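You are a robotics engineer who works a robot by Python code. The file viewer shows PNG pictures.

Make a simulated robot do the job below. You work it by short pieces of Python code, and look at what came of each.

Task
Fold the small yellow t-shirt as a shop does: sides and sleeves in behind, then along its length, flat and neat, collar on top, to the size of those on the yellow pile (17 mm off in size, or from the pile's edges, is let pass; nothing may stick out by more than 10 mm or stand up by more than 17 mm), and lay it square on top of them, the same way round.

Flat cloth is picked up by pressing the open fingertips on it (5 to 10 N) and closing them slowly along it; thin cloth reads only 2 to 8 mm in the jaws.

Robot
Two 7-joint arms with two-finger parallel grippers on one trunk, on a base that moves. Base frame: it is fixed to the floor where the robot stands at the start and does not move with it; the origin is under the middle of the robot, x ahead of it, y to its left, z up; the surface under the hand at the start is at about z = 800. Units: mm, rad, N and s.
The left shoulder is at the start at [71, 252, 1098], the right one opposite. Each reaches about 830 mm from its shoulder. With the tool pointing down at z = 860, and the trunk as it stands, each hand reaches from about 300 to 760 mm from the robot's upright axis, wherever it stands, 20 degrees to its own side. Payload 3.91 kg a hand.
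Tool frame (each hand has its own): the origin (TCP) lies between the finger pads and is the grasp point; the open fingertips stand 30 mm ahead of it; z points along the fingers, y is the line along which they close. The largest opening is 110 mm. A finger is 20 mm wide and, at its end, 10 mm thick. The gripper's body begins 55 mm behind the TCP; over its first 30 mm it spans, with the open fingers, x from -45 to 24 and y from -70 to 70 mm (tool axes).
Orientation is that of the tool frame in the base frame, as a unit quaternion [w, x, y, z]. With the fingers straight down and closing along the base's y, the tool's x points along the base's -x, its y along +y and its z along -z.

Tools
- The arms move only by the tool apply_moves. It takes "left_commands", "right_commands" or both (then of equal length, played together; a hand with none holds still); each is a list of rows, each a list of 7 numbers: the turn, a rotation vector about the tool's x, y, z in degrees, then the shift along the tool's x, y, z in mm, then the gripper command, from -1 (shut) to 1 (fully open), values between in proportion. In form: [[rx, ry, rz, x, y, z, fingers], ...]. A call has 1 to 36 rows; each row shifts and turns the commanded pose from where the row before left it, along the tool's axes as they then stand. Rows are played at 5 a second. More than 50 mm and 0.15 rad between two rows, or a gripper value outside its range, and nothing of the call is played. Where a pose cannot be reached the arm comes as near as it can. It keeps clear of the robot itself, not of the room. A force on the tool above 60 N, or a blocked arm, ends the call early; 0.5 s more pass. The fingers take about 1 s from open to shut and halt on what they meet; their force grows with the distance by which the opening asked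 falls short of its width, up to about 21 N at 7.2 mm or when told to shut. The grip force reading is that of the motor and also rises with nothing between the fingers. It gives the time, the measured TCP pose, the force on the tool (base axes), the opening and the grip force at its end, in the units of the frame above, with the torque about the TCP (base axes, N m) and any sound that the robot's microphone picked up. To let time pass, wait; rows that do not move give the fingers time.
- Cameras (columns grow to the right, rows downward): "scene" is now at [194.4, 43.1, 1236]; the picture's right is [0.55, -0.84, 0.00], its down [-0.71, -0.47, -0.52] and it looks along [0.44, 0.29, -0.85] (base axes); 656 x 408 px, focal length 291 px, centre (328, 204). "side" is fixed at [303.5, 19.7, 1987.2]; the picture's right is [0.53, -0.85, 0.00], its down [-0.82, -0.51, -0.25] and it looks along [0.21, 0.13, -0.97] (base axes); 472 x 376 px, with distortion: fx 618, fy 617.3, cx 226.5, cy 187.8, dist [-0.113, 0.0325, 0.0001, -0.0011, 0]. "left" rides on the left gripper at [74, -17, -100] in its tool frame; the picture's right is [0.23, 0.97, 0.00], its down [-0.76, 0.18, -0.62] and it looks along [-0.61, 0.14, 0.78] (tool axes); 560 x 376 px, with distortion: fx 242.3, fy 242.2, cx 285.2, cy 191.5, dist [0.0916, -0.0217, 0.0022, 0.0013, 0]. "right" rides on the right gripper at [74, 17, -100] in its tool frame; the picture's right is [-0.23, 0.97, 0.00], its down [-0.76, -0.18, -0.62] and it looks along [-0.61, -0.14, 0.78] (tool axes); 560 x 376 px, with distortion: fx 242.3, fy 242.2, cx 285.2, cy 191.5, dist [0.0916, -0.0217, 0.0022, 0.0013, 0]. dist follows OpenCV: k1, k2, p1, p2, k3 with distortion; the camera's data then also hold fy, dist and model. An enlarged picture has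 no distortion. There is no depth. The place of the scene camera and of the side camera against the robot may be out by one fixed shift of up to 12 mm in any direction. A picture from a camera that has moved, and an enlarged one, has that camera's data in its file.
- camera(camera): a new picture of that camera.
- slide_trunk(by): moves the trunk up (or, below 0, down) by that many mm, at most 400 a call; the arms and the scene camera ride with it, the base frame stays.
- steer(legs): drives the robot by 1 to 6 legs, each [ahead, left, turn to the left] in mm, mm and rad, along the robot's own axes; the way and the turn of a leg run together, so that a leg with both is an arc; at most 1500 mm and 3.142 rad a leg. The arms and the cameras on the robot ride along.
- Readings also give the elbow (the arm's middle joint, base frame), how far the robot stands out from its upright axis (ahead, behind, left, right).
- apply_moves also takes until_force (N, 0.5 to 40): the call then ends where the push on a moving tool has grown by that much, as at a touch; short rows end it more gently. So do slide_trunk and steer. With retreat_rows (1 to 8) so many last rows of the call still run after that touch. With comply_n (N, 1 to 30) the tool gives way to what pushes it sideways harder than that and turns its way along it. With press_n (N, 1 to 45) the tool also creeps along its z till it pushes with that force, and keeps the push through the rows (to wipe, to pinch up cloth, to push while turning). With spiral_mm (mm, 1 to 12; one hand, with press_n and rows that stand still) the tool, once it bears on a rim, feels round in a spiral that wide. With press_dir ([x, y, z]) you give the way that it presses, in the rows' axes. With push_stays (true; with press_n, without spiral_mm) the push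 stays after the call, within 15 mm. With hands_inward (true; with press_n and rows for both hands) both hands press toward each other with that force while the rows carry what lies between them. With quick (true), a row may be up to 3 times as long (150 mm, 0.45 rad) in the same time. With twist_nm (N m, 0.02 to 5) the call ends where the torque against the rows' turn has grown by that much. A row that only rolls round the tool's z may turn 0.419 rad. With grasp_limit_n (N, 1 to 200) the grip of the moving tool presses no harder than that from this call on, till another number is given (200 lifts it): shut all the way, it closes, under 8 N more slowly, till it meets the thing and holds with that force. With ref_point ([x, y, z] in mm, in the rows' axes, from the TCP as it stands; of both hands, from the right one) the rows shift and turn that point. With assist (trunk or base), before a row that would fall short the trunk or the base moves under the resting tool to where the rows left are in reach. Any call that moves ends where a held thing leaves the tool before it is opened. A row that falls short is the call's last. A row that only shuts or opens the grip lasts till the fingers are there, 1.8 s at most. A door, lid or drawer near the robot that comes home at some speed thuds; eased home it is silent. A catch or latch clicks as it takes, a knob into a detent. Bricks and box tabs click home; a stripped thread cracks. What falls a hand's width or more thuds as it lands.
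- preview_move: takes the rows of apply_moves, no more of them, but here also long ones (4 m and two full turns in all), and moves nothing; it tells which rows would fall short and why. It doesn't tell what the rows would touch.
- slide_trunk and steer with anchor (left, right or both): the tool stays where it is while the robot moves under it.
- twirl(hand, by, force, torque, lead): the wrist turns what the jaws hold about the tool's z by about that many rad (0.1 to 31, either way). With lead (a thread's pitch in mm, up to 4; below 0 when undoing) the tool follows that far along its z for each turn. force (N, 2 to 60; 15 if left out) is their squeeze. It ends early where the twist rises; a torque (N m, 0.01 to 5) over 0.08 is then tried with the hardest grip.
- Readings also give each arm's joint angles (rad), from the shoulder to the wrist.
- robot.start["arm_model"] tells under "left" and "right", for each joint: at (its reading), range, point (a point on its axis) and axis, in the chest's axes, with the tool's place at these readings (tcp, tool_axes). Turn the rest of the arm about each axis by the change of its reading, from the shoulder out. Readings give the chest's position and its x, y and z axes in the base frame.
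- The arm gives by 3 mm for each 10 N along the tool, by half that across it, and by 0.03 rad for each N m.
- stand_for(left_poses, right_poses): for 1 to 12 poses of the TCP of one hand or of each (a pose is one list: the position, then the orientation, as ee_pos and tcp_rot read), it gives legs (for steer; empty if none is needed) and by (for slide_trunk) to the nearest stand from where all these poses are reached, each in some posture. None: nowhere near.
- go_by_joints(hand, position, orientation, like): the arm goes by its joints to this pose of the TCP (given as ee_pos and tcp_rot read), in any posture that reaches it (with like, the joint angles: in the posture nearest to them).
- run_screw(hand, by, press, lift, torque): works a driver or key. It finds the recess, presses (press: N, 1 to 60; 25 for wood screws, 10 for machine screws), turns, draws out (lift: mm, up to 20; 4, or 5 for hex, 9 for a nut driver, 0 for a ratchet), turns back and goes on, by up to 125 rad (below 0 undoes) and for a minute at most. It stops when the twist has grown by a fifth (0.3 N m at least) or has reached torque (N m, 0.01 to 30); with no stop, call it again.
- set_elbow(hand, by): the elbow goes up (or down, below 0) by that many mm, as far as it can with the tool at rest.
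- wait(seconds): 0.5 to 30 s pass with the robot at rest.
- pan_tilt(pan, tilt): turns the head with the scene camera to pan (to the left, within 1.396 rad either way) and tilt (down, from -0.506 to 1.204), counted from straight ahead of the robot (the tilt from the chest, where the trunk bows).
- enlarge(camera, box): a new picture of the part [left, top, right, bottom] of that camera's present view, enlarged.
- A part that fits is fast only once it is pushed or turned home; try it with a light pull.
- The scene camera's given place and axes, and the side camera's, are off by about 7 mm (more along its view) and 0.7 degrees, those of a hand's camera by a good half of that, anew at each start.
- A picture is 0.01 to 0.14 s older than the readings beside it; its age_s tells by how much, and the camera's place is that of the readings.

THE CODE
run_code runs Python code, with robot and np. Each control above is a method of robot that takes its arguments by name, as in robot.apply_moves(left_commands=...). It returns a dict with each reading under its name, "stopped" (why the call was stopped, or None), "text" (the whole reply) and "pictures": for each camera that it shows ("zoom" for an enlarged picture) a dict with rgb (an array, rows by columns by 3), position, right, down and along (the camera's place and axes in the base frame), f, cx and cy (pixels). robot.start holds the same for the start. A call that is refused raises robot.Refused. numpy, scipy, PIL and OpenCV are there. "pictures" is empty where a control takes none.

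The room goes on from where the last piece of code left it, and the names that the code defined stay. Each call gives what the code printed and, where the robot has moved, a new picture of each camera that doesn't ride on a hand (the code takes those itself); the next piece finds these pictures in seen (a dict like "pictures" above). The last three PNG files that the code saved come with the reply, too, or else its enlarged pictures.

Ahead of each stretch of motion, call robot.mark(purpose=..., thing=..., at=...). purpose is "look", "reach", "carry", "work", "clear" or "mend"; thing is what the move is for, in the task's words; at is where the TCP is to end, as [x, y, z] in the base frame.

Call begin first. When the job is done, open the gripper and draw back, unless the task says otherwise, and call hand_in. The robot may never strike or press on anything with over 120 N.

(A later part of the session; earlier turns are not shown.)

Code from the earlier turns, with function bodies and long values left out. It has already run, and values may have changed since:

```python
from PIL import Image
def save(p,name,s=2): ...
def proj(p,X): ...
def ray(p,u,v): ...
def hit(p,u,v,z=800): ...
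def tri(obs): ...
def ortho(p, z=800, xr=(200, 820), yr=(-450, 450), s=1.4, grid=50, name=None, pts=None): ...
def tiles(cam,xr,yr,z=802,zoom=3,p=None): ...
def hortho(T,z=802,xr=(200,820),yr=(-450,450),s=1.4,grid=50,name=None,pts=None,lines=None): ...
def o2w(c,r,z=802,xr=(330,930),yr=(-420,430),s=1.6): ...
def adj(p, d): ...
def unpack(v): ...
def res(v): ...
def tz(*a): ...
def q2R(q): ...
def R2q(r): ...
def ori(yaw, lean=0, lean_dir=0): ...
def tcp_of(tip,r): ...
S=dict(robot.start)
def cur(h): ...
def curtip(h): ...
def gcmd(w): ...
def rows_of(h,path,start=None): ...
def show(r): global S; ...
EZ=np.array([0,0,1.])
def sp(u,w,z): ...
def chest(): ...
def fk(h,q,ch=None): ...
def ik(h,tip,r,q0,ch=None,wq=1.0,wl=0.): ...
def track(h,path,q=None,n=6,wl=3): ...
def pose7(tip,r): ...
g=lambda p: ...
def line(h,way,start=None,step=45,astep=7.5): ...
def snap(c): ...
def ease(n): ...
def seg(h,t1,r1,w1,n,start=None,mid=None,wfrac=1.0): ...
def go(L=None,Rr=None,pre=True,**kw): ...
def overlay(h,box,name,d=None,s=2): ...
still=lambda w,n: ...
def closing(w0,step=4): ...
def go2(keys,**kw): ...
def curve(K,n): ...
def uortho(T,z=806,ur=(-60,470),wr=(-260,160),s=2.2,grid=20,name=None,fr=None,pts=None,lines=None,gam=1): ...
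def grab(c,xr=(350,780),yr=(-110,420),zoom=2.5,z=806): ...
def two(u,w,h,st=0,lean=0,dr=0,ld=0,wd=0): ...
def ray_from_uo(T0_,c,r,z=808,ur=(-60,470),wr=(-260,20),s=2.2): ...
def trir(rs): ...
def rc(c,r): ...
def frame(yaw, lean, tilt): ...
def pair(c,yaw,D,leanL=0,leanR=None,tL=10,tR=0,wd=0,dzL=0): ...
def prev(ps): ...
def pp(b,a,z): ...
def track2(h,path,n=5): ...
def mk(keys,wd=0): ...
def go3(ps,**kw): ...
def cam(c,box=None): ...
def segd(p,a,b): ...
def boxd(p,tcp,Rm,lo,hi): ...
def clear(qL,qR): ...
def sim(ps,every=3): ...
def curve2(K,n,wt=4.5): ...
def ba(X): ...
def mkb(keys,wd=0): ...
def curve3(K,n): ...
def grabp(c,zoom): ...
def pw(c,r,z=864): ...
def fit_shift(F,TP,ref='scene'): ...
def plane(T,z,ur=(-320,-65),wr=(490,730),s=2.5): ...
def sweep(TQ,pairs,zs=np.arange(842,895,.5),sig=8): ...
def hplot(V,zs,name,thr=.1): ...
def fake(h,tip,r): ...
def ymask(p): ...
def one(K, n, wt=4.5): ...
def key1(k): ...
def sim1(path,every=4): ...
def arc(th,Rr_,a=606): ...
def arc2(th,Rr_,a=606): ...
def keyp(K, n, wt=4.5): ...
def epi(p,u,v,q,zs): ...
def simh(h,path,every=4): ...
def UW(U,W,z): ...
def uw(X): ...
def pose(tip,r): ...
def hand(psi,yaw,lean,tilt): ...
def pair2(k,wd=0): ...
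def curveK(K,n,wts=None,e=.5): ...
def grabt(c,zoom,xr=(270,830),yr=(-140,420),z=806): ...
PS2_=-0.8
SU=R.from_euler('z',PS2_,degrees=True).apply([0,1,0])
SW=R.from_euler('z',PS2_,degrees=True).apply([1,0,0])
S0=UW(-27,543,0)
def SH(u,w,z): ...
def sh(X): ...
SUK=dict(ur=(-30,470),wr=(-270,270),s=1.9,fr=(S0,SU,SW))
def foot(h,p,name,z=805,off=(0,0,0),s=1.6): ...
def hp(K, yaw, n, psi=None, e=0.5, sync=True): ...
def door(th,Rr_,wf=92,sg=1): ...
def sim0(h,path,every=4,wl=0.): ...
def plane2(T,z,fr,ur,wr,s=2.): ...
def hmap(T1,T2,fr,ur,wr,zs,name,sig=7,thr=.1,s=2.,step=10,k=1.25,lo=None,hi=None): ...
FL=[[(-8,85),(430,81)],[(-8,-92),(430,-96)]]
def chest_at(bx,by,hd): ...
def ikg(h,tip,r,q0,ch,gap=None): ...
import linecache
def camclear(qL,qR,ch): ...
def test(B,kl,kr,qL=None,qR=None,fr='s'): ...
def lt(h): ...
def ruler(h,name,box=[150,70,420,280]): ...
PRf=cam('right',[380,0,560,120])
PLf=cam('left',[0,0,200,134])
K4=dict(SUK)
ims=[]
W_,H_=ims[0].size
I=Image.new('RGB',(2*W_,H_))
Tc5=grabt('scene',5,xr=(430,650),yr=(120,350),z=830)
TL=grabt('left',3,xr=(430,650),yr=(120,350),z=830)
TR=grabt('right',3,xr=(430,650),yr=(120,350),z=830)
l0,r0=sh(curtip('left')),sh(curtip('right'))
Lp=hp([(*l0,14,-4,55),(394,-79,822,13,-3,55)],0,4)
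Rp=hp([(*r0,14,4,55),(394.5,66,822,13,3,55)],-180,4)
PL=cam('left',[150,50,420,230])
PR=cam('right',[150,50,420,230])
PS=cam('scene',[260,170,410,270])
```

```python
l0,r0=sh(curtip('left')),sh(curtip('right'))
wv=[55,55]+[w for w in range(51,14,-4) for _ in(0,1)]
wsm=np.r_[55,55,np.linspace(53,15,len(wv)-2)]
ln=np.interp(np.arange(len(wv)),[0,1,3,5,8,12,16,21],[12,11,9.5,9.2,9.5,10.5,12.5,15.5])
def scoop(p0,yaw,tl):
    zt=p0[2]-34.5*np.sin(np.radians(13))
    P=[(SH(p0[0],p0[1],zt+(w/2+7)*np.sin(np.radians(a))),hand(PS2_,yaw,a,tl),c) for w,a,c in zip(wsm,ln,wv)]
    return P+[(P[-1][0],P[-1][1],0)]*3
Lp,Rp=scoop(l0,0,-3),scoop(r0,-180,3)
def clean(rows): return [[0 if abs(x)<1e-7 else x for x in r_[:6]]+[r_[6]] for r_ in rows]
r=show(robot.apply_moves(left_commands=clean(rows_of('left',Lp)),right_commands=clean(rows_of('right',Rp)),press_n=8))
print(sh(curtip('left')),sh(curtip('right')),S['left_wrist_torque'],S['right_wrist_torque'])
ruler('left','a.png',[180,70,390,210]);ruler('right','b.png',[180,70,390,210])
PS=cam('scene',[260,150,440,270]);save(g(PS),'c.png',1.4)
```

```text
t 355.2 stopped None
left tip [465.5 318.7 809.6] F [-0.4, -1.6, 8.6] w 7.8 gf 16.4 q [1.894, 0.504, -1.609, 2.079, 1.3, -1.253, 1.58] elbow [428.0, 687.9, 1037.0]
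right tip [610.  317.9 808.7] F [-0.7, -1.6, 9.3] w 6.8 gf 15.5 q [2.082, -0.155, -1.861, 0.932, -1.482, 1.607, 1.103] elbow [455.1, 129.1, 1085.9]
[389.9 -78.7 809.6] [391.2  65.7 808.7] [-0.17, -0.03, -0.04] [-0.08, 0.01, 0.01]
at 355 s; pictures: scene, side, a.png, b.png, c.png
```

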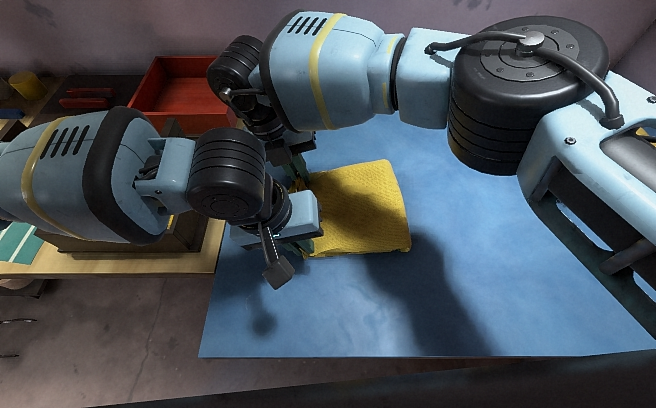

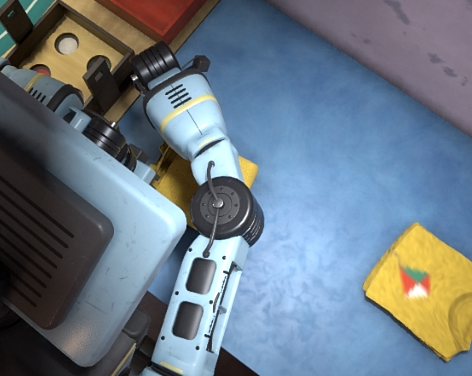

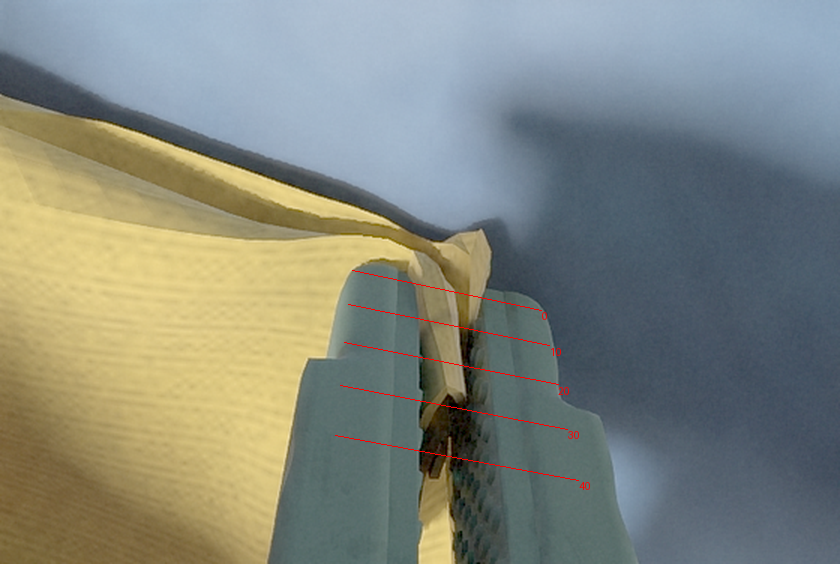

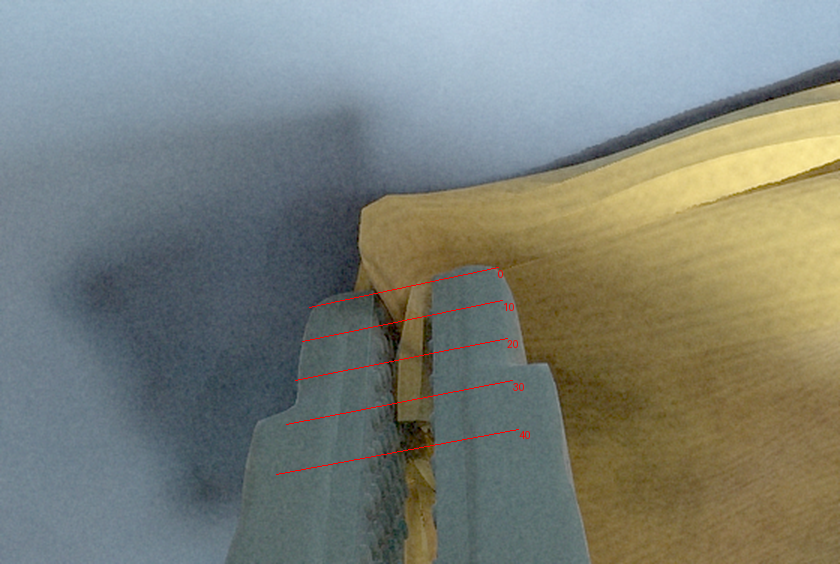

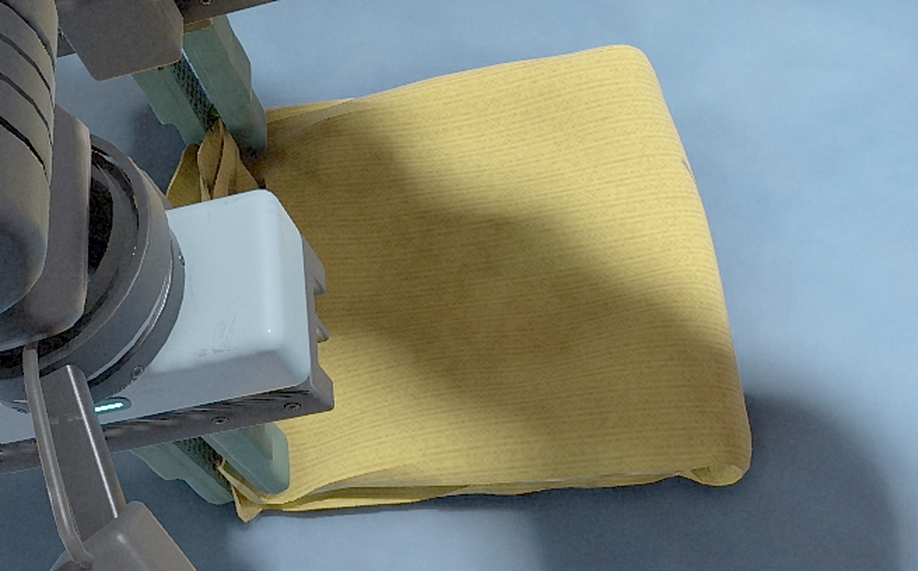

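```python
PL=cam('left',[245,110,339,173]);save(g(PL),'a.png',1.5)
PR=cam('right',[235,108,329,171]);save(g(PR),'b.png',1.5)
PS=cam('scene',[262,165,372,265]);save(g(PS),'c.png',1.8)
```

```text
at 355 s; pictures: a.png, b.png, c.png
```

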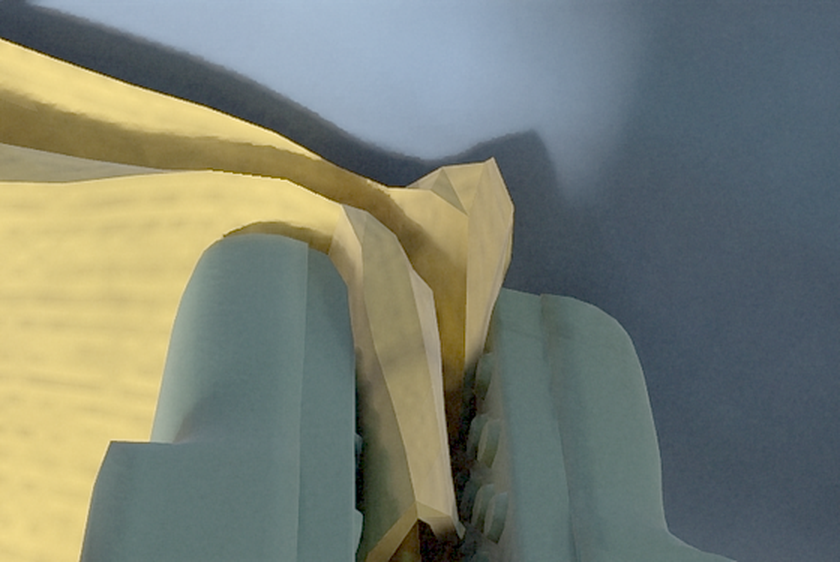

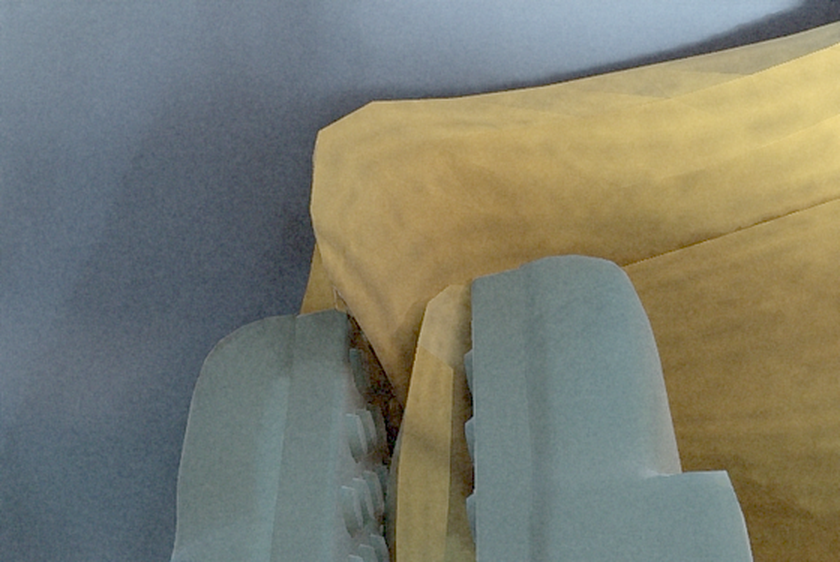

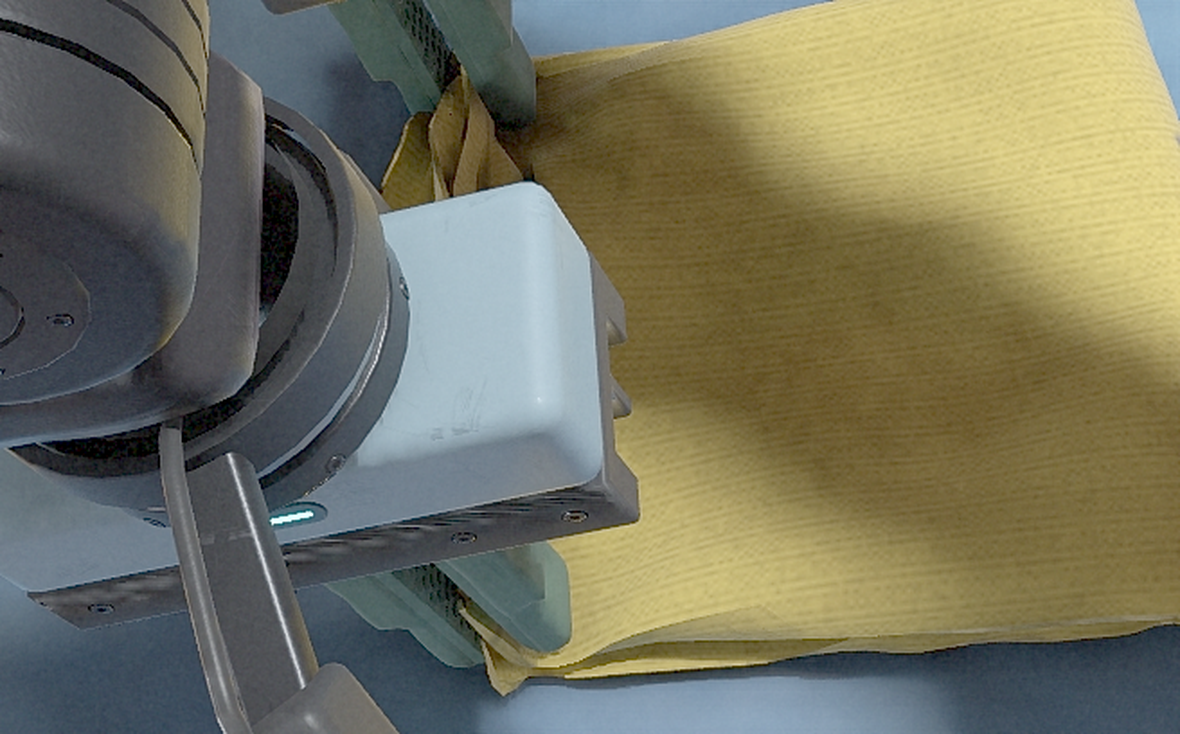

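```python
l0,r0=sh(curtip('left')),sh(curtip('right'))
Lp=hp([(*l0,15.5,-3,0),(386,-78.5,836,15.5,-3,0),(370,-78,878,14,-3,0)],0,8)
Rp=hp([(*r0,15.5,3,0),(387,65.5,835,15.5,3,0),(371,65,877,14,3,0)],-180,8)
robot.mark(purpose='carry',thing='folded small yellow t-shirt, to the yellow pile',at=[float(x) for x in tcp_of(pp(-255,533,865),hand(-6,0,15,-3))])
r=go(Lp,Rp)
PL=cam('left',[100,20,460,260]);save(g(PL),'a.png',1.6)
PR=cam('right',[100,20,460,260]);save(g(PR),'b.png',1.6)
PS=cam('scene',[240,130,440,280]);save(g(PS),'c.png',1.6)
```

```text
t 357.3 stopped None
left tip [466.5 299.1 873.6] F [0.5, 0.1, -0.2] w 6.8 gf 13.7 q [2.004, 0.415, -1.515, 2.054, 1.445, -1.386, 1.628] elbow [444.0, 660.0, 1072.0]
right tip [608.1 297.8 873.4] F [-0.2, -0.4, 0.6] w 4.9 gf 21.4 q [2.199, -0.031, -1.791, 1.114, -1.431, 1.662, 1.141] elbow [460.8, 89.0, 1127.0]
at 358 s; pictures: scene, side, a.png, b.png, c.png
```

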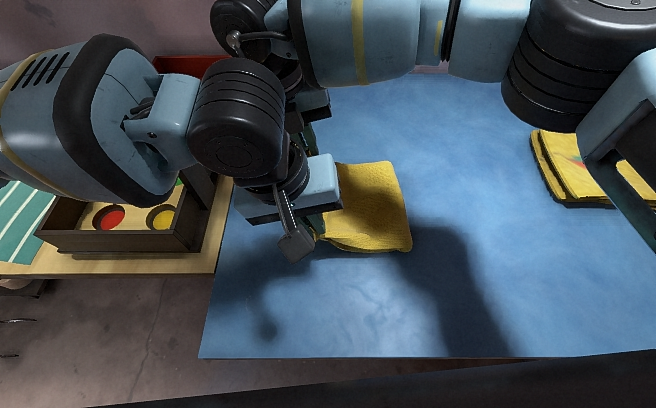

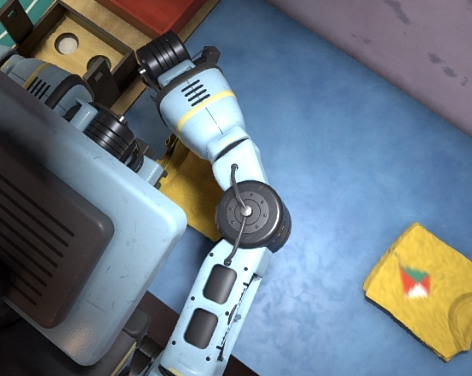

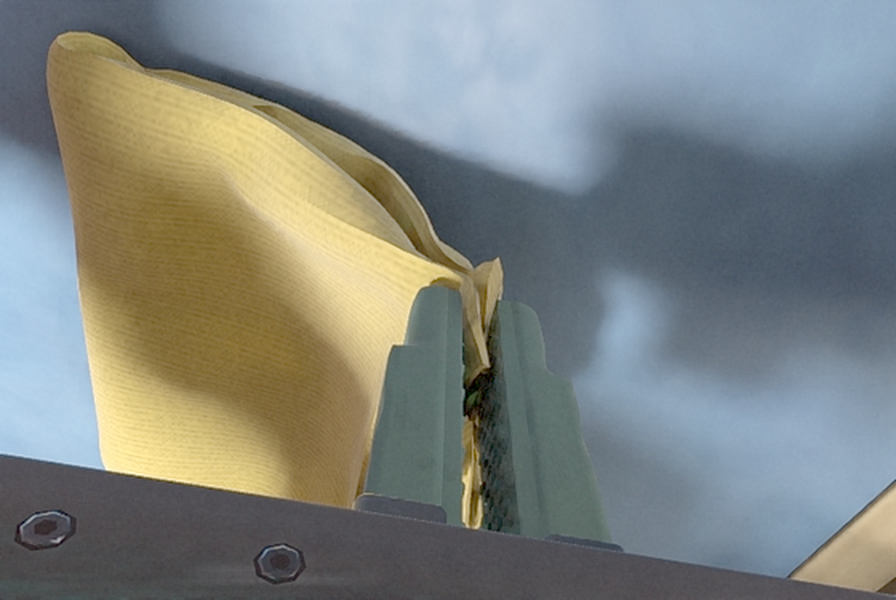

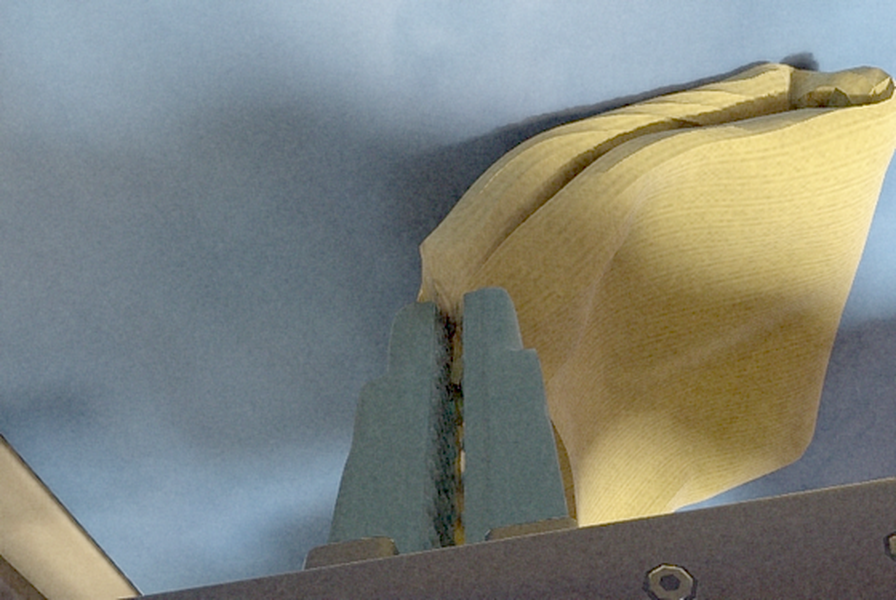

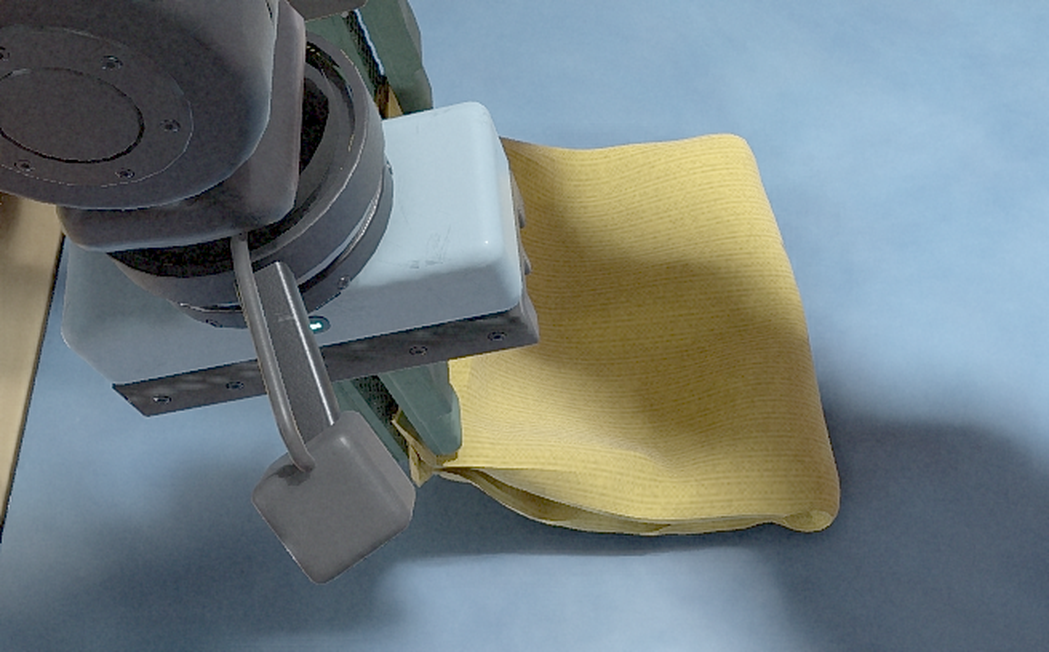

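```python
def testk(B,k,qL=None,qR=None,gap=110,v=True):
    ch=chest_at(*B);qL=np.array(S['left_joint angles']) if qL is None else qL;qR=np.array(S['right_joint angles']) if qR is None else qR
    l,r_=pair2(k)
    qL,e1=ik('left',l[0],l[1],qL,ch,wl=.5);qR,e2=ik('right',r_[0],r_[1],qR,ch,wl=.5)
    qL,e1=ik('left',l[0],l[1],qL,ch,wl=.5);qR,e2=ik('right',r_[0],r_[1],qR,ch,wl=.5)
    el=fk('right',qR,ch)[2][3]
    if v: print(np.round(B,2),np.round(k[:4]),'e %.1f %.1f gap %.0f'%(e1,e2,el[1]+397+.088*el[0]),camclear(qL,qR,ch),qL.round(2),qR.round(2))
    return qL,qR
def pk(b,a,z,ln,psi=-6,D=143,t=3): return (*pp(b,a,z),psi,D,ln,ln,-t,t)
B0=S['robot x, y, heading']
for BF in[(90,80,-.5),(85,70,-.4)]:
    qL,qR=testk(B0,(537,250,980,-.8,143,8,8,-3,3));qL,qR=testk(B0,(560,165,1055,-3,143,0,0,-3,3),qL,qR)
    dy=BF[1]-B0[1];dx=BF[0]-B0[0]
    for hd in(0,BF[2]/2,BF[2]): qL,qR=testk((BF[0],BF[1],hd),(560+dx,165+dy,1055,-3,143,0,0,-3,3),qL,qR)
    for k in[pk(-65,603,1030,2),pk(-130,603,985,6),pk(-195,603,930,12),pk(-242,603,868,16),pk(-290,603,862,16)]: qL,qR=testk(BF,k,qL,qR)
    print()
```

```text
[ 56.7  301.6    0.01] [537. 250. 980.  -1.] e 0.0 0.0 gap 460 (127, 175, 138) [ 2.24  0.17 -1.42  1.82  1.69 -1.57  1.65] [ 2.39  0.19 -1.73  1.27 -1.28  1.71  1.09]
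[ 56.7  301.6    0.01] [ 560  165 1055   -3] e 0.0 0.0 gap 386 (98, 175, 120) [ 2.46 -0.19 -1.44  1.26  1.85 -1.72  1.43] [ 2.5   0.41 -1.71  1.25 -1.18  1.75  0.91]
[90 80  0] [ 593.  -57. 1055.   -3.] e 0.0 0.0 gap 169 (97, 175, 118) [ 2.49 -0.18 -1.48  1.26  1.89 -1.69  1.42] [ 2.52  0.39 -1.75  1.24 -1.15  1.73  0.9 ]
[90.   80.   -0.25] [ 593.  -57. 1055.   -3.] e 0.0 0.0 gap 231 (46, 175, 84) [ 2.51  0.14 -1.54  1.56  1.93 -1.67  1.64] [ 2.48 -0.07 -1.75  0.76 -1.13  1.76  0.63]
[90.  80.  -0.5] [ 593.  -57. 1055.   -3.] e 0.0 31.6 gap 256 (9, 146, 62) [ 2.55  0.47 -1.58  1.83  1.97 -1.67  1.82] [ 2.43 -0.38 -1.57  0.52 -1.29  1.72  0.48]
[90.  80.  -0.5] [ 593. -128. 1030.   -6.] e 0.0 16.0 gap 253 (-20, 159, 41) [ 2.49  0.31 -1.61  1.67  1.9  -1.59  1.76] [ 2.37 -0.38 -1.57  0.34 -1.41  1.78  0.34]
[90.  80.  -0.5] [ 586. -192.  985.   -6.] e 0.0 3.1 gap 251 (-26, 172, 15) [ 2.4   0.17 -1.64  1.54  1.8  -1.47  1.76] [ 2.28 -0.38 -1.61  0.21 -1.53  1.78  0.19]
[90.  80.  -0.5] [ 579. -257.  930.   -6.] e 0.0 0.0 gap 191 (-2, 175, 26) [ 2.28  0.04 -1.68  1.4   1.69 -1.31  1.75] [ 2.2  -0.21 -1.7   0.44 -1.58  1.71  0.25]
[90.  80.  -0.5] [ 574. -304.  868.   -6.] e 0.0 0.0 gap 169 (22, 175, 23) [ 2.16 -0.06 -1.72  1.25  1.59 -1.17  1.73] [ 2.11 -0.15 -1.77  0.48 -1.64  1.61  0.24]
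[90.  80.  -0.5] [ 569. -351.  862.   -6.] e 0.0 0.0 gap 156 (29, 175, 10) [ 2.11 -0.24 -1.69  0.95  1.59 -1.2   1.61] [ 2.09 -0.11 -1.78  0.4  -1.65  1.58  0.13]

[ 56.7  301.6    0.01] [537. 250. 980.  -1.] e 0.0 0.0 gap 460 (127, 175, 138) [ 2.24  0.17 -1.42  1.82  1.69 -1.57  1.65] [ 2.39  0.19 -1.73  1.27 -1.28  1.71  1.09]
[ 56.7  301.6    0.01] [ 560  165 1055   -3] e 0.0 0.0 gap 386 (98, 175, 120) [ 2.46 -0.19 -1.44  1.26  1.85 -1.72  1.43] [ 2.5   0.41 -1.71  1.25 -1.18  1.75  0.91]
[85 70  0] [ 588.  -67. 1055.   -3.] e 0.0 0.0 gap 158 (97, 175, 118) [ 2.49 -0.18 -1.48  1.26  1.89 -1.69  1.42] [ 2.52  0.39 -1.75  1.24 -1.15  1.73  0.9 ]
[85.  70.  -0.2] [ 588.  -67. 1055.   -3.] e 0.0 0.0 gap 203 (60, 175, 93) [ 2.51  0.08 -1.53  1.51  1.93 -1.67  1.59] [ 2.49  0.03 -1.75  0.88 -1.12  1.74  0.7 ]
[85.  70.  -0.4] [ 588.  -67. 1055.   -3.] e 0.0 9.5 gap 274 (-5, 166, 53) [ 2.54  0.34 -1.57  1.73  1.96 -1.66  1.75] [ 2.42 -0.38 -1.57  0.36 -1.32  1.83  0.43]
[85.  70.  -0.4] [ 593. -128. 1030.   -6.] e 0.0 0.8 gap 273 (-31, 174, 32) [ 2.48  0.2  -1.6   1.58  1.9  -1.59  1.67] [ 2.37 -0.38 -1.65  0.2  -1.36  1.84  0.29]
[85.  70.  -0.4] [ 586. -192.  985.   -6.] e 0.0 0.0 gap 179 (10, 175, 54) [ 2.39  0.06 -1.63  1.45  1.81 -1.47  1.67] [ 2.33 -0.11 -1.73  0.63 -1.36  1.74  0.43]
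[85.  70.  -0.4] [ 579. -257.  930.   -6.] e 0.0 0.0 gap 138 (25, 175, 55) [ 2.28 -0.07 -1.67  1.3   1.71 -1.31  1.66] [ 2.27  0.01 -1.83  0.76 -1.43  1.66  0.43]
[85.  70.  -0.4] [ 574. -304.  868.   -6.] e 0.0 0.0 gap 119 (42, 175, 52) [ 2.14 -0.18 -1.71  1.14  1.61 -1.18  1.63] [ 2.19  0.07 -1.9   0.79 -1.51  1.57  0.42]
[85.  70.  -0.4] [ 569. -351.  862.   -6.] e 0.0 0.0 gap 98 (39, 175, 40) [ 2.08 -0.38 -1.66  0.8   1.6  -1.22  1.49] [ 2.17  0.13 -1.91  0.76 -1.53  1.54  0.33]
at 358 s; pictures: none, as the robot has not moved
```

```python
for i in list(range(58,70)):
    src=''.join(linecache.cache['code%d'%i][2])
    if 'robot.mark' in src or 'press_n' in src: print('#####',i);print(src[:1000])
print([p.round(0) for p in fk('left',np.array(S['left_joint angles']))[2]],curtip('left'))
print([p.round(0) for p in fk('right',np.array(S['right_joint angles']))[2]],curtip('right'))
```

```text
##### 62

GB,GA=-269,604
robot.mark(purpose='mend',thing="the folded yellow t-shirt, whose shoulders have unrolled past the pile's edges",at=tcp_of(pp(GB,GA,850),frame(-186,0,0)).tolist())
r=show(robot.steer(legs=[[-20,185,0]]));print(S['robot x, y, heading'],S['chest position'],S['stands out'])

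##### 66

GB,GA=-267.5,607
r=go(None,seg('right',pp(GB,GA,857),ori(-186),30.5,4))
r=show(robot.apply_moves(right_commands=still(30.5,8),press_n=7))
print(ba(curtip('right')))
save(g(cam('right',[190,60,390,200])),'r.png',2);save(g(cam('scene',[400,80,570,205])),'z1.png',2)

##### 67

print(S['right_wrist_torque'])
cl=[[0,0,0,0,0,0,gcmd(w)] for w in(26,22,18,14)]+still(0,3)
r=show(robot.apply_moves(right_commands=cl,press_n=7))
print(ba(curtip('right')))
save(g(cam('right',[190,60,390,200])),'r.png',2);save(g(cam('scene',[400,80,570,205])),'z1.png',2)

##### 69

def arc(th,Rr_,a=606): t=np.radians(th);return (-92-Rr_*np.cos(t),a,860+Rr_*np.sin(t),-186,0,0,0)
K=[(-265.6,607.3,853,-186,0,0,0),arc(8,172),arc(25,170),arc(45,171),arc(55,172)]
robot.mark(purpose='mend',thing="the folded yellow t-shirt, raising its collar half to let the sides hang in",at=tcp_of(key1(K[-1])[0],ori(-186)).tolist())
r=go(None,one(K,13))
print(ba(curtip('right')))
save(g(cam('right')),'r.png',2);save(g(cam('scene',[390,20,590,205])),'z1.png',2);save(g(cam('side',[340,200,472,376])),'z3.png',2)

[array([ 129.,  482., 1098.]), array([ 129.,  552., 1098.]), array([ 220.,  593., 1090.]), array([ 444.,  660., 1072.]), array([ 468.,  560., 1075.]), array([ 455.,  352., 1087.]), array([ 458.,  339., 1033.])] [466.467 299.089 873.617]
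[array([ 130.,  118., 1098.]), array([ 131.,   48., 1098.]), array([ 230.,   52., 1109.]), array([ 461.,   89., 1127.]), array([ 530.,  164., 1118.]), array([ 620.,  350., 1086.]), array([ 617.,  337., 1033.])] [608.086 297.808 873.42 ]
at 358 s; pictures: none, as the robot has not moved
```

```python
def spheres(h,q,ch):
    t,Rm,p=fk(h,q,ch);C=[];r_=[]
    for a in(.3,.55,.8): C.append(p[1]+a*(p[3]-p[1]));r_.append(52)
    C.append(p[3]);r_.append(66)
    for a,rr in((.2,48),(.36,52),(.5,60),(.62,62),(.74,55),(.87,45),(1,52)): C.append(p[3]+a*(p[5]-p[3]));r_.append(rr)
    e=t+Rm@[0,0,-105]
    for a in(.35,.7,1): C.append(p[5]+a*(e-p[5]));r_.append(42)
    for y in(-48,0,48): C.append(t+Rm@[-8,y,-78]);r_.append(36)
    C.append(t+Rm@[78,-19 if h=='left' else 19,-110]);r_.append(24)
    return np.array(C),np.array(r_,float)
def armgap(qL,qR,ch):
    A,ra=spheres('left',qL,ch);B,rb=spheres('right',qR,ch)
    D=np.linalg.norm(A[:,None]-B[None],axis=2)-ra[:,None]-rb[None];i,j=np.unravel_index(D.argmin(),D.shape)
    return D.min(),(int(i),int(j)),(B[:,1]+397+.088*B[:,0]-rb).min()
print(armgap(np.array(S['left_joint angles']),np.array(S['right_joint angles']),None))
def chz(B,dz=0):
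    c,A=chest_at(*B[:3]);return c+dz*EZ,A
qL0=np.array([2.46,-.19,-1.44,1.26,1.85,-1.72,1.43]);qR0=np.array([2.5,.41,-1.71,1.25,-1.18,1.75,.91])
def lay(B,lL,tL,lR,tR,dz=0,v=False,l0=(8,0)):
    ch=chz(B,dz);qL,qR=qL0,qR0;out=[]
    for (b,z),f in zip([(-70,1030),(-135,990),(-200,930),(-245,868)],(0,.4,.75,1)):
        k=(*pp(b,603,z),-6,143,l0[0]+f*(lL-l0[0]),l0[1]+f*(lR-l0[1]),-3+f*(tL+3),3+f*(tR-3));l,r_=pair2(k)
        qL,e1=ik('left',l[0],l[1],qL,ch,wl=.5);qR,e2=ik('right',r_[0],r_[1],qR,ch,wl=.5)
        d,ij,wg=armgap(qL,qR,ch);out.append((e1,e2,d,wg))
        if v: print(b,'e %.1f %.1f arm %.0f wall %.0f'%(e1,e2,d,wg),ij,qL.round(2),qR.round(2))
    out=np.array(out);return out[:,0].max().round(1),out[:,1].max().round(1),out[:,2].round(0),out[:,3].min().round(0)
import time;t0=time.time()
for B in[(90,80,-.5),(85,70,-.4),(80,60,-.3),(100,110,-.3),(100,60,-.2),(100,130,-.45)]:
    for a in[(30,-10,15,3),(35,-20,10,5),(35,-20,20,10)]:
        print(B,a,lay(B,*a))
print(time.time()-t0)
```

```text
(np.float64(31.741504222823835), (10, 7), np.float64(425.73289807848573))
(90, 80, -0.5) (30, -10, 15, 3) (np.float64(0.0), np.float64(13.9), array([-41., -52., -33., -25.]), np.float64(85.0))
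(90, 80, -0.5) (35, -20, 10, 5) (np.float64(0.0), np.float64(13.9), array([-41., -35., -27., -16.]), np.float64(75.0))
(90, 80, -0.5) (35, -20, 20, 10) (np.float64(0.0), np.float64(14.5), array([-41., -44., -47., -37.]), np.float64(95.0))
(85, 70, -0.4) (30, -10, 15, 3) (np.float64(0.0), np.float64(0.1), array([-37., -17.,  -6.,   2.]), np.float64(52.0))
(85, 70, -0.4) (35, -20, 10, 5) (np.float64(0.0), np.float64(0.1), array([-37.,  -6.,  14.,  32.]), np.float64(54.0))
(85, 70, -0.4) (35, -20, 20, 10) (np.float64(0.0), np.float64(0.1), array([-37., -19., -10., -15.]), np.float64(95.0))
(80, 60, -0.3) (30, -10, 15, 3) (np.float64(0.0), np.float64(0.0), array([-10.,   2.,  12.,  20.]), np.float64(19.0))
(80, 60, -0.3) (35, -20, 10, 5) (np.float64(0.0), np.float64(0.0), array([-10.,   6.,  25.,  43.]), np.float64(16.0))
(80, 60, -0.3) (35, -20, 20, 10) (np.float64(0.0), np.float64(0.0), array([-10.,   1.,  19.,  34.]), np.float64(66.0))
(100, 110, -0.3) (30, -10, 15, 3) (np.float64(0.0), np.float64(0.0), array([-7.,  3.,  9., 16.]), np.float64(30.0))
(100, 110, -0.3) (35, -20, 10, 5) (np.float64(0.0), np.float64(0.0), array([-7.,  8., 25., 42.]), np.float64(29.0))
(100, 110, -0.3) (35, -20, 20, 10) (np.float64(0.0), np.float64(0.0), array([-7.,  5., 22., 35.]), np.float64(70.0))
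(100, 60, -0.2) (30, -10, 15, 3) (np.float64(0.0), np.float64(0.0), array([13., 19., 29., 40.]), np.float64(-22.0))
(100, 60, -0.2) (35, -20, 10, 5) (np.float64(0.0), np.float64(0.0), array([13., 26., 42., 58.]), np.float64(-27.0))
(100, 60, -0.2) (35, -20, 20, 10) (np.float64(0.0), np.float64(0.0), array([13., 21., 36., 53.]), np.float64(14.0))
(100, 130, -0.45) (30, -10, 15, 3) (np.float64(0.0), np.float64(0.1), array([-43., -33., -25., -18.]), np.float64(85.0))
(100, 130, -0.45) (35, -20, 10, 5) (np.float64(0.0), np.float64(0.1), array([-43., -17.,  -0.,  12.]), np.float64(75.0))
(100, 130, -0.45) (35, -20, 20, 10) (np.float64(0.0), np.float64(3.3), array([-43., -36., -40., -49.]), np.float64(95.0))
4.259902477264404
at 358 s; pictures: none, as the robot has not moved
```

```python
rng=np.random.default_rng(1);res=[];t0=time.time()
def score(x):
    e1,e2,d,w=lay(x[:3],*x[3:7],dz=x[7],l0=(x[8],x[9]));return min(d.min(),w-10)-20*max(0,e1-.2)-20*max(0,e2-.2),(e1,e2,d,w)
lo=np.array([40,20,-.5,20,-25,0,0,-100,5,-12]);hi=np.array([100,190,-.1,38,-3,32,15,150,30,10])
best=np.array([100,110,-.27,35,-20,20,8,0,25,0.]);bs,bi=score(best);print(bs,bi)
while time.time()-t0<50:
    x=np.clip(best+(hi-lo)*rng.normal(size=10)*.15*(rng.random(10)<.5),lo,hi);s,i=score(x)
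    if s>bs: best,bs,bi=x,s,i
print(best.round(2),bs,bi);lay(best[:3],*best[3:7],dz=best[7],l0=best[8:],v=True)
```

```text
15.0 (np.float64(0.0), np.float64(0.0), array([17., 15., 26., 42.]), np.float64(52.0))
[ 83.6   73.98  -0.19  36.31 -23.21  25.16  11.91 150.    30.     1.95] 54.0 (np.float64(0.0), np.float64(0.0), array([54., 56., 63., 65.]), np.float64(64.0))
-70 e 0.0 0.0 arm 54 wall 68 (14, 7) [ 1.98  0.22 -1.53  1.73  1.39 -1.09  1.62] [ 2.23  0.26 -1.82  1.14 -1.35  1.49  0.77]
-135 e 0.0 0.0 arm 56 wall 64 (14, 7) [ 1.91  0.04 -1.6   1.63  1.09 -1.02  1.81] [ 2.19  0.27 -1.92  1.07 -1.41  1.55  0.7 ]
-200 e 0.0 0.0 arm 63 wall 67 (14, 6) [ 1.77 -0.16 -1.68  1.39  0.8  -0.94  1.95] [ 2.09  0.26 -2.    0.94 -1.5   1.55  0.62]
-245 e 0.0 0.0 arm 65 wall 89 (10, 5) [ 1.61 -0.33 -1.74  1.09  0.59 -0.83  2.  ] [ 1.94  0.19 -2.05  0.69 -1.57  1.51  0.51]
at 358 s; pictures: none, as the robot has not moved
```

```python
def lay(B,lL,tL,lR,tR,dz=0,v=False,l0=(8,0)):
    ch=chz(B,dz);qL,qR=qL0,qR0;out=[]
    for (b,z),f in zip([(-70,1030),(-135,990),(-200,930),(-245,868),(-295,868)],(0,.4,.75,1,1)):
        k=(*pp(b,603,z),-6,143,l0[0]+f*(lL-l0[0]),l0[1]+f*(lR-l0[1]),-3+f*(tL+3),3+f*(tR-3));l,r_=pair2(k)
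        qL,e1=ik('left',l[0],l[1],qL,ch,wl=.5);qR,e2=ik('right',r_[0],r_[1],qR,ch,wl=.5)
        d,ij,wg=armgap(qL,qR,ch);out.append((e1,e2,d,wg))
        if v: print(b,'e %.1f %.1f arm %.0f wall %.0f'%(e1,e2,d,wg),ij,qL.round(2),qR.round(2))
    out=np.array(out);return out[:,0].max().round(1),out[:,1].max().round(1),out[:,2].round(0),out[:,3].min().round(0)
for dz in(100,140):
  for B in[(85,74,-.2),(90,70,-.25),(95,80,-.28),(90,50,-.3)]:
    for a in[(30,-15,20,8),(28,-10,18,6)]:
        print(dz,B,a,lay(B,*a,dz=dz,l0=(20,3)))
lay((90,70,-.25),30,-15,20,8,dz=140,l0=(20,3),v=True)
```

```text
100 (85, 74, -0.2) (30, -15, 20, 8) (np.float64(30.7), np.float64(0.0), array([34., 38., 39., 38., 56.]), np.float64(16.0))
100 (85, 74, -0.2) (28, -10, 18, 6) (np.float64(35.8), np.float64(0.0), array([34., 34., 30., 25., 52.]), np.float64(3.0))
100 (90, 70, -0.25) (30, -15, 20, 8) (np.float64(13.0), np.float64(0.0), array([32., 36., 35., 35., 36.]), np.float64(22.0))
100 (90, 70, -0.25) (28, -10, 18, 6) (np.float64(17.8), np.float64(0.0), array([32., 32., 27., 22., 29.]), np.float64(8.0))
100 (95, 80, -0.28) (30, -15, 20, 8) (np.float64(12.3), np.float64(0.0), array([30., 34., 31., 30., 30.]), np.float64(32.0))
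100 (95, 80, -0.28) (28, -10, 18, 6) (np.float64(16.9), np.float64(0.0), array([30., 29., 23., 17., 23.]), np.float64(18.0))
100 (90, 50, -0.3) (30, -15, 20, 8) (np.float64(0.0), np.float64(0.0), array([29., 32., 32., 30., 21.]), np.float64(25.0))
100 (90, 50, -0.3) (28, -10, 18, 6) (np.float64(0.0), np.float64(0.0), array([29., 29., 25., 18.,  8.]), np.float64(10.0))
140 (85, 74, -0.2) (30, -15, 20, 8) (np.float64(34.9), np.float64(0.0), array([41., 42., 41., 39., 61.]), np.float64(28.0))
140 (85, 74, -0.2) (28, -10, 18, 6) (np.float64(40.2), np.float64(0.0), array([41., 36., 31., 27., 57.]), np.float64(14.0))
140 (90, 70, -0.25) (30, -15, 20, 8) (np.float64(17.2), np.float64(0.0), array([39., 39., 37., 35., 39.]), np.float64(35.0))
140 (90, 70, -0.25) (28, -10, 18, 6) (np.float64(22.3), np.float64(0.0), array([39., 34., 29., 22., 34.]), np.float64(20.0))
140 (95, 80, -0.28) (30, -15, 20, 8) (np.float64(16.7), np.float64(0.0), array([37., 36., 33., 30., 34.]), np.float64(45.0))
140 (95, 80, -0.28) (28, -10, 18, 6) (np.float64(21.5), np.float64(0.0), array([37., 31., 25., 18., 27.]), np.float64(30.0))
140 (90, 50, -0.3) (30, -15, 20, 8) (np.float64(0.0), np.float64(0.0), array([36., 36., 33., 29., 21.]), np.float64(39.0))
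140 (90, 50, -0.3) (28, -10, 18, 6) (np.float64(0.0), np.float64(0.0), array([36., 31., 26., 18.,  8.]), np.float64(22.0))
-70 e 0.0 0.0 arm 39 wall 79 (14, 7) [ 2.08  0.21 -1.56  1.74  1.47 -1.24  1.7 ] [ 2.24  0.15 -1.81  1.06 -1.34  1.52  0.74]
-135 e 0.0 0.0 arm 39 wall 61 (10, 7) [ 2.01  0.05 -1.63  1.61  1.27 -1.13  1.79] [ 2.2   0.2  -1.9   1.05 -1.4   1.53  0.68]
-200 e 0.0 0.0 arm 37 wall 51 (10, 6) [ 1.89 -0.13 -1.7   1.39  1.08 -1.    1.85] [ 2.11  0.23 -1.98  0.97 -1.49  1.5   0.61]
-245 e 0.0 0.0 arm 35 wall 59 (10, 6) [ 1.74 -0.28 -1.76  1.12  0.93 -0.87  1.85] [ 1.98  0.2  -2.02  0.81 -1.56  1.44  0.53]
-295 e 17.2 0.0 arm 39 wall 35 (10, 6) [ 1.6  -0.38 -1.57  0.95  0.8  -0.89  1.68] [ 1.98  0.28 -2.01  0.79 -1.58  1.42  0.44]
at 358 s; pictures: none, as the robot has not moved
```

```python
l0,r0=sh(curtip('left')),sh(curtip('right'))
Lp=hp([(*l0,14,-3,0),(332,-76.5,908,15,-3,0),(285,-74.5,925,17,-3,0)],0,10,e=.35)
Rp=hp([(*r0,14,3,0),(333,65.5,908,10,3,0),(286,67,925,6,3,0)],-180,10,e=.35)
sim(list(zip(Lp,Rp)),5)
r=go(Lp,Rp)
r=show(robot.slide_trunk(by=140));print(S['chest position'],S['chest axes'],S['trunk travel left (down, up)'])
PL=cam('left',[100,20,460,260]);save(g(PL),'a.png',1.6)
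PR=cam('right',[100,20,460,260]);save(g(PR),'b.png',1.6)
PS=cam('scene',[240,130,480,330]);save(g(PS),'c.png',1.6)
```

```text
4 [467. 261. 908.] [609. 260. 908.] camL,camR,wall,elbow 142 169 475 [ 459.   37. 1158.] err 0.0 0.0 qR [ 2.29  0.12 -1.81  1.27 -1.34  1.61  1.13]
9 [468. 214. 925.] [610. 213. 925.] camL,camR,wall,elbow 146 170 418 [ 449.  -19. 1173.] err 0.0 0.0 qR [ 2.34  0.29 -1.81  1.4  -1.31  1.57  1.09]
t 360.1 stopped None
left tip [468.6 214.1 924.3] F [0.1, 0.4, 0.1] w 6.8 gf 13.6 q [2.082, 0.182, -1.445, 1.862, 1.52, -1.405, 1.676] elbow [462.1, 584.0, 1097.0]
right tip [611.  212.8 925.2] F [-0.4, 0.2, 0.0] w 4.9 gf 21.0 q [2.276, 0.305, -1.702, 1.4, -1.388, 1.642, 1.096] elbow [453.0, -21.9, 1152.2]
t 362.4 stopped None
left tip [ 469.3  213.7 1062.5] F [-0.2, 0.2, -0.5] w 6.8 gf 13.7 q [1.504, 0.12, -1.225, 1.663, 1.337, -1.606, 1.456] elbow [398.0, 565.0, 1181.0]
right tip [ 611.6  212.7 1063.1] F [-0.7, -0.8, 0.5] w 4.9 gf 20.7 q [1.838, 0.187, -1.637, 1.07, -1.491, 1.682, 0.895] elbow [403.9, 15.9, 1278.9]
[53.7, 299.8, 1253.6] [[0.9848, 0.0029, -0.1738], [-0.0029, 1.0, 0.0002], [0.1738, 0.0003, 0.9848]] [-503.0, 12.0]
at 363 s; pictures: scene, side, a.png, b.png, c.png
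```

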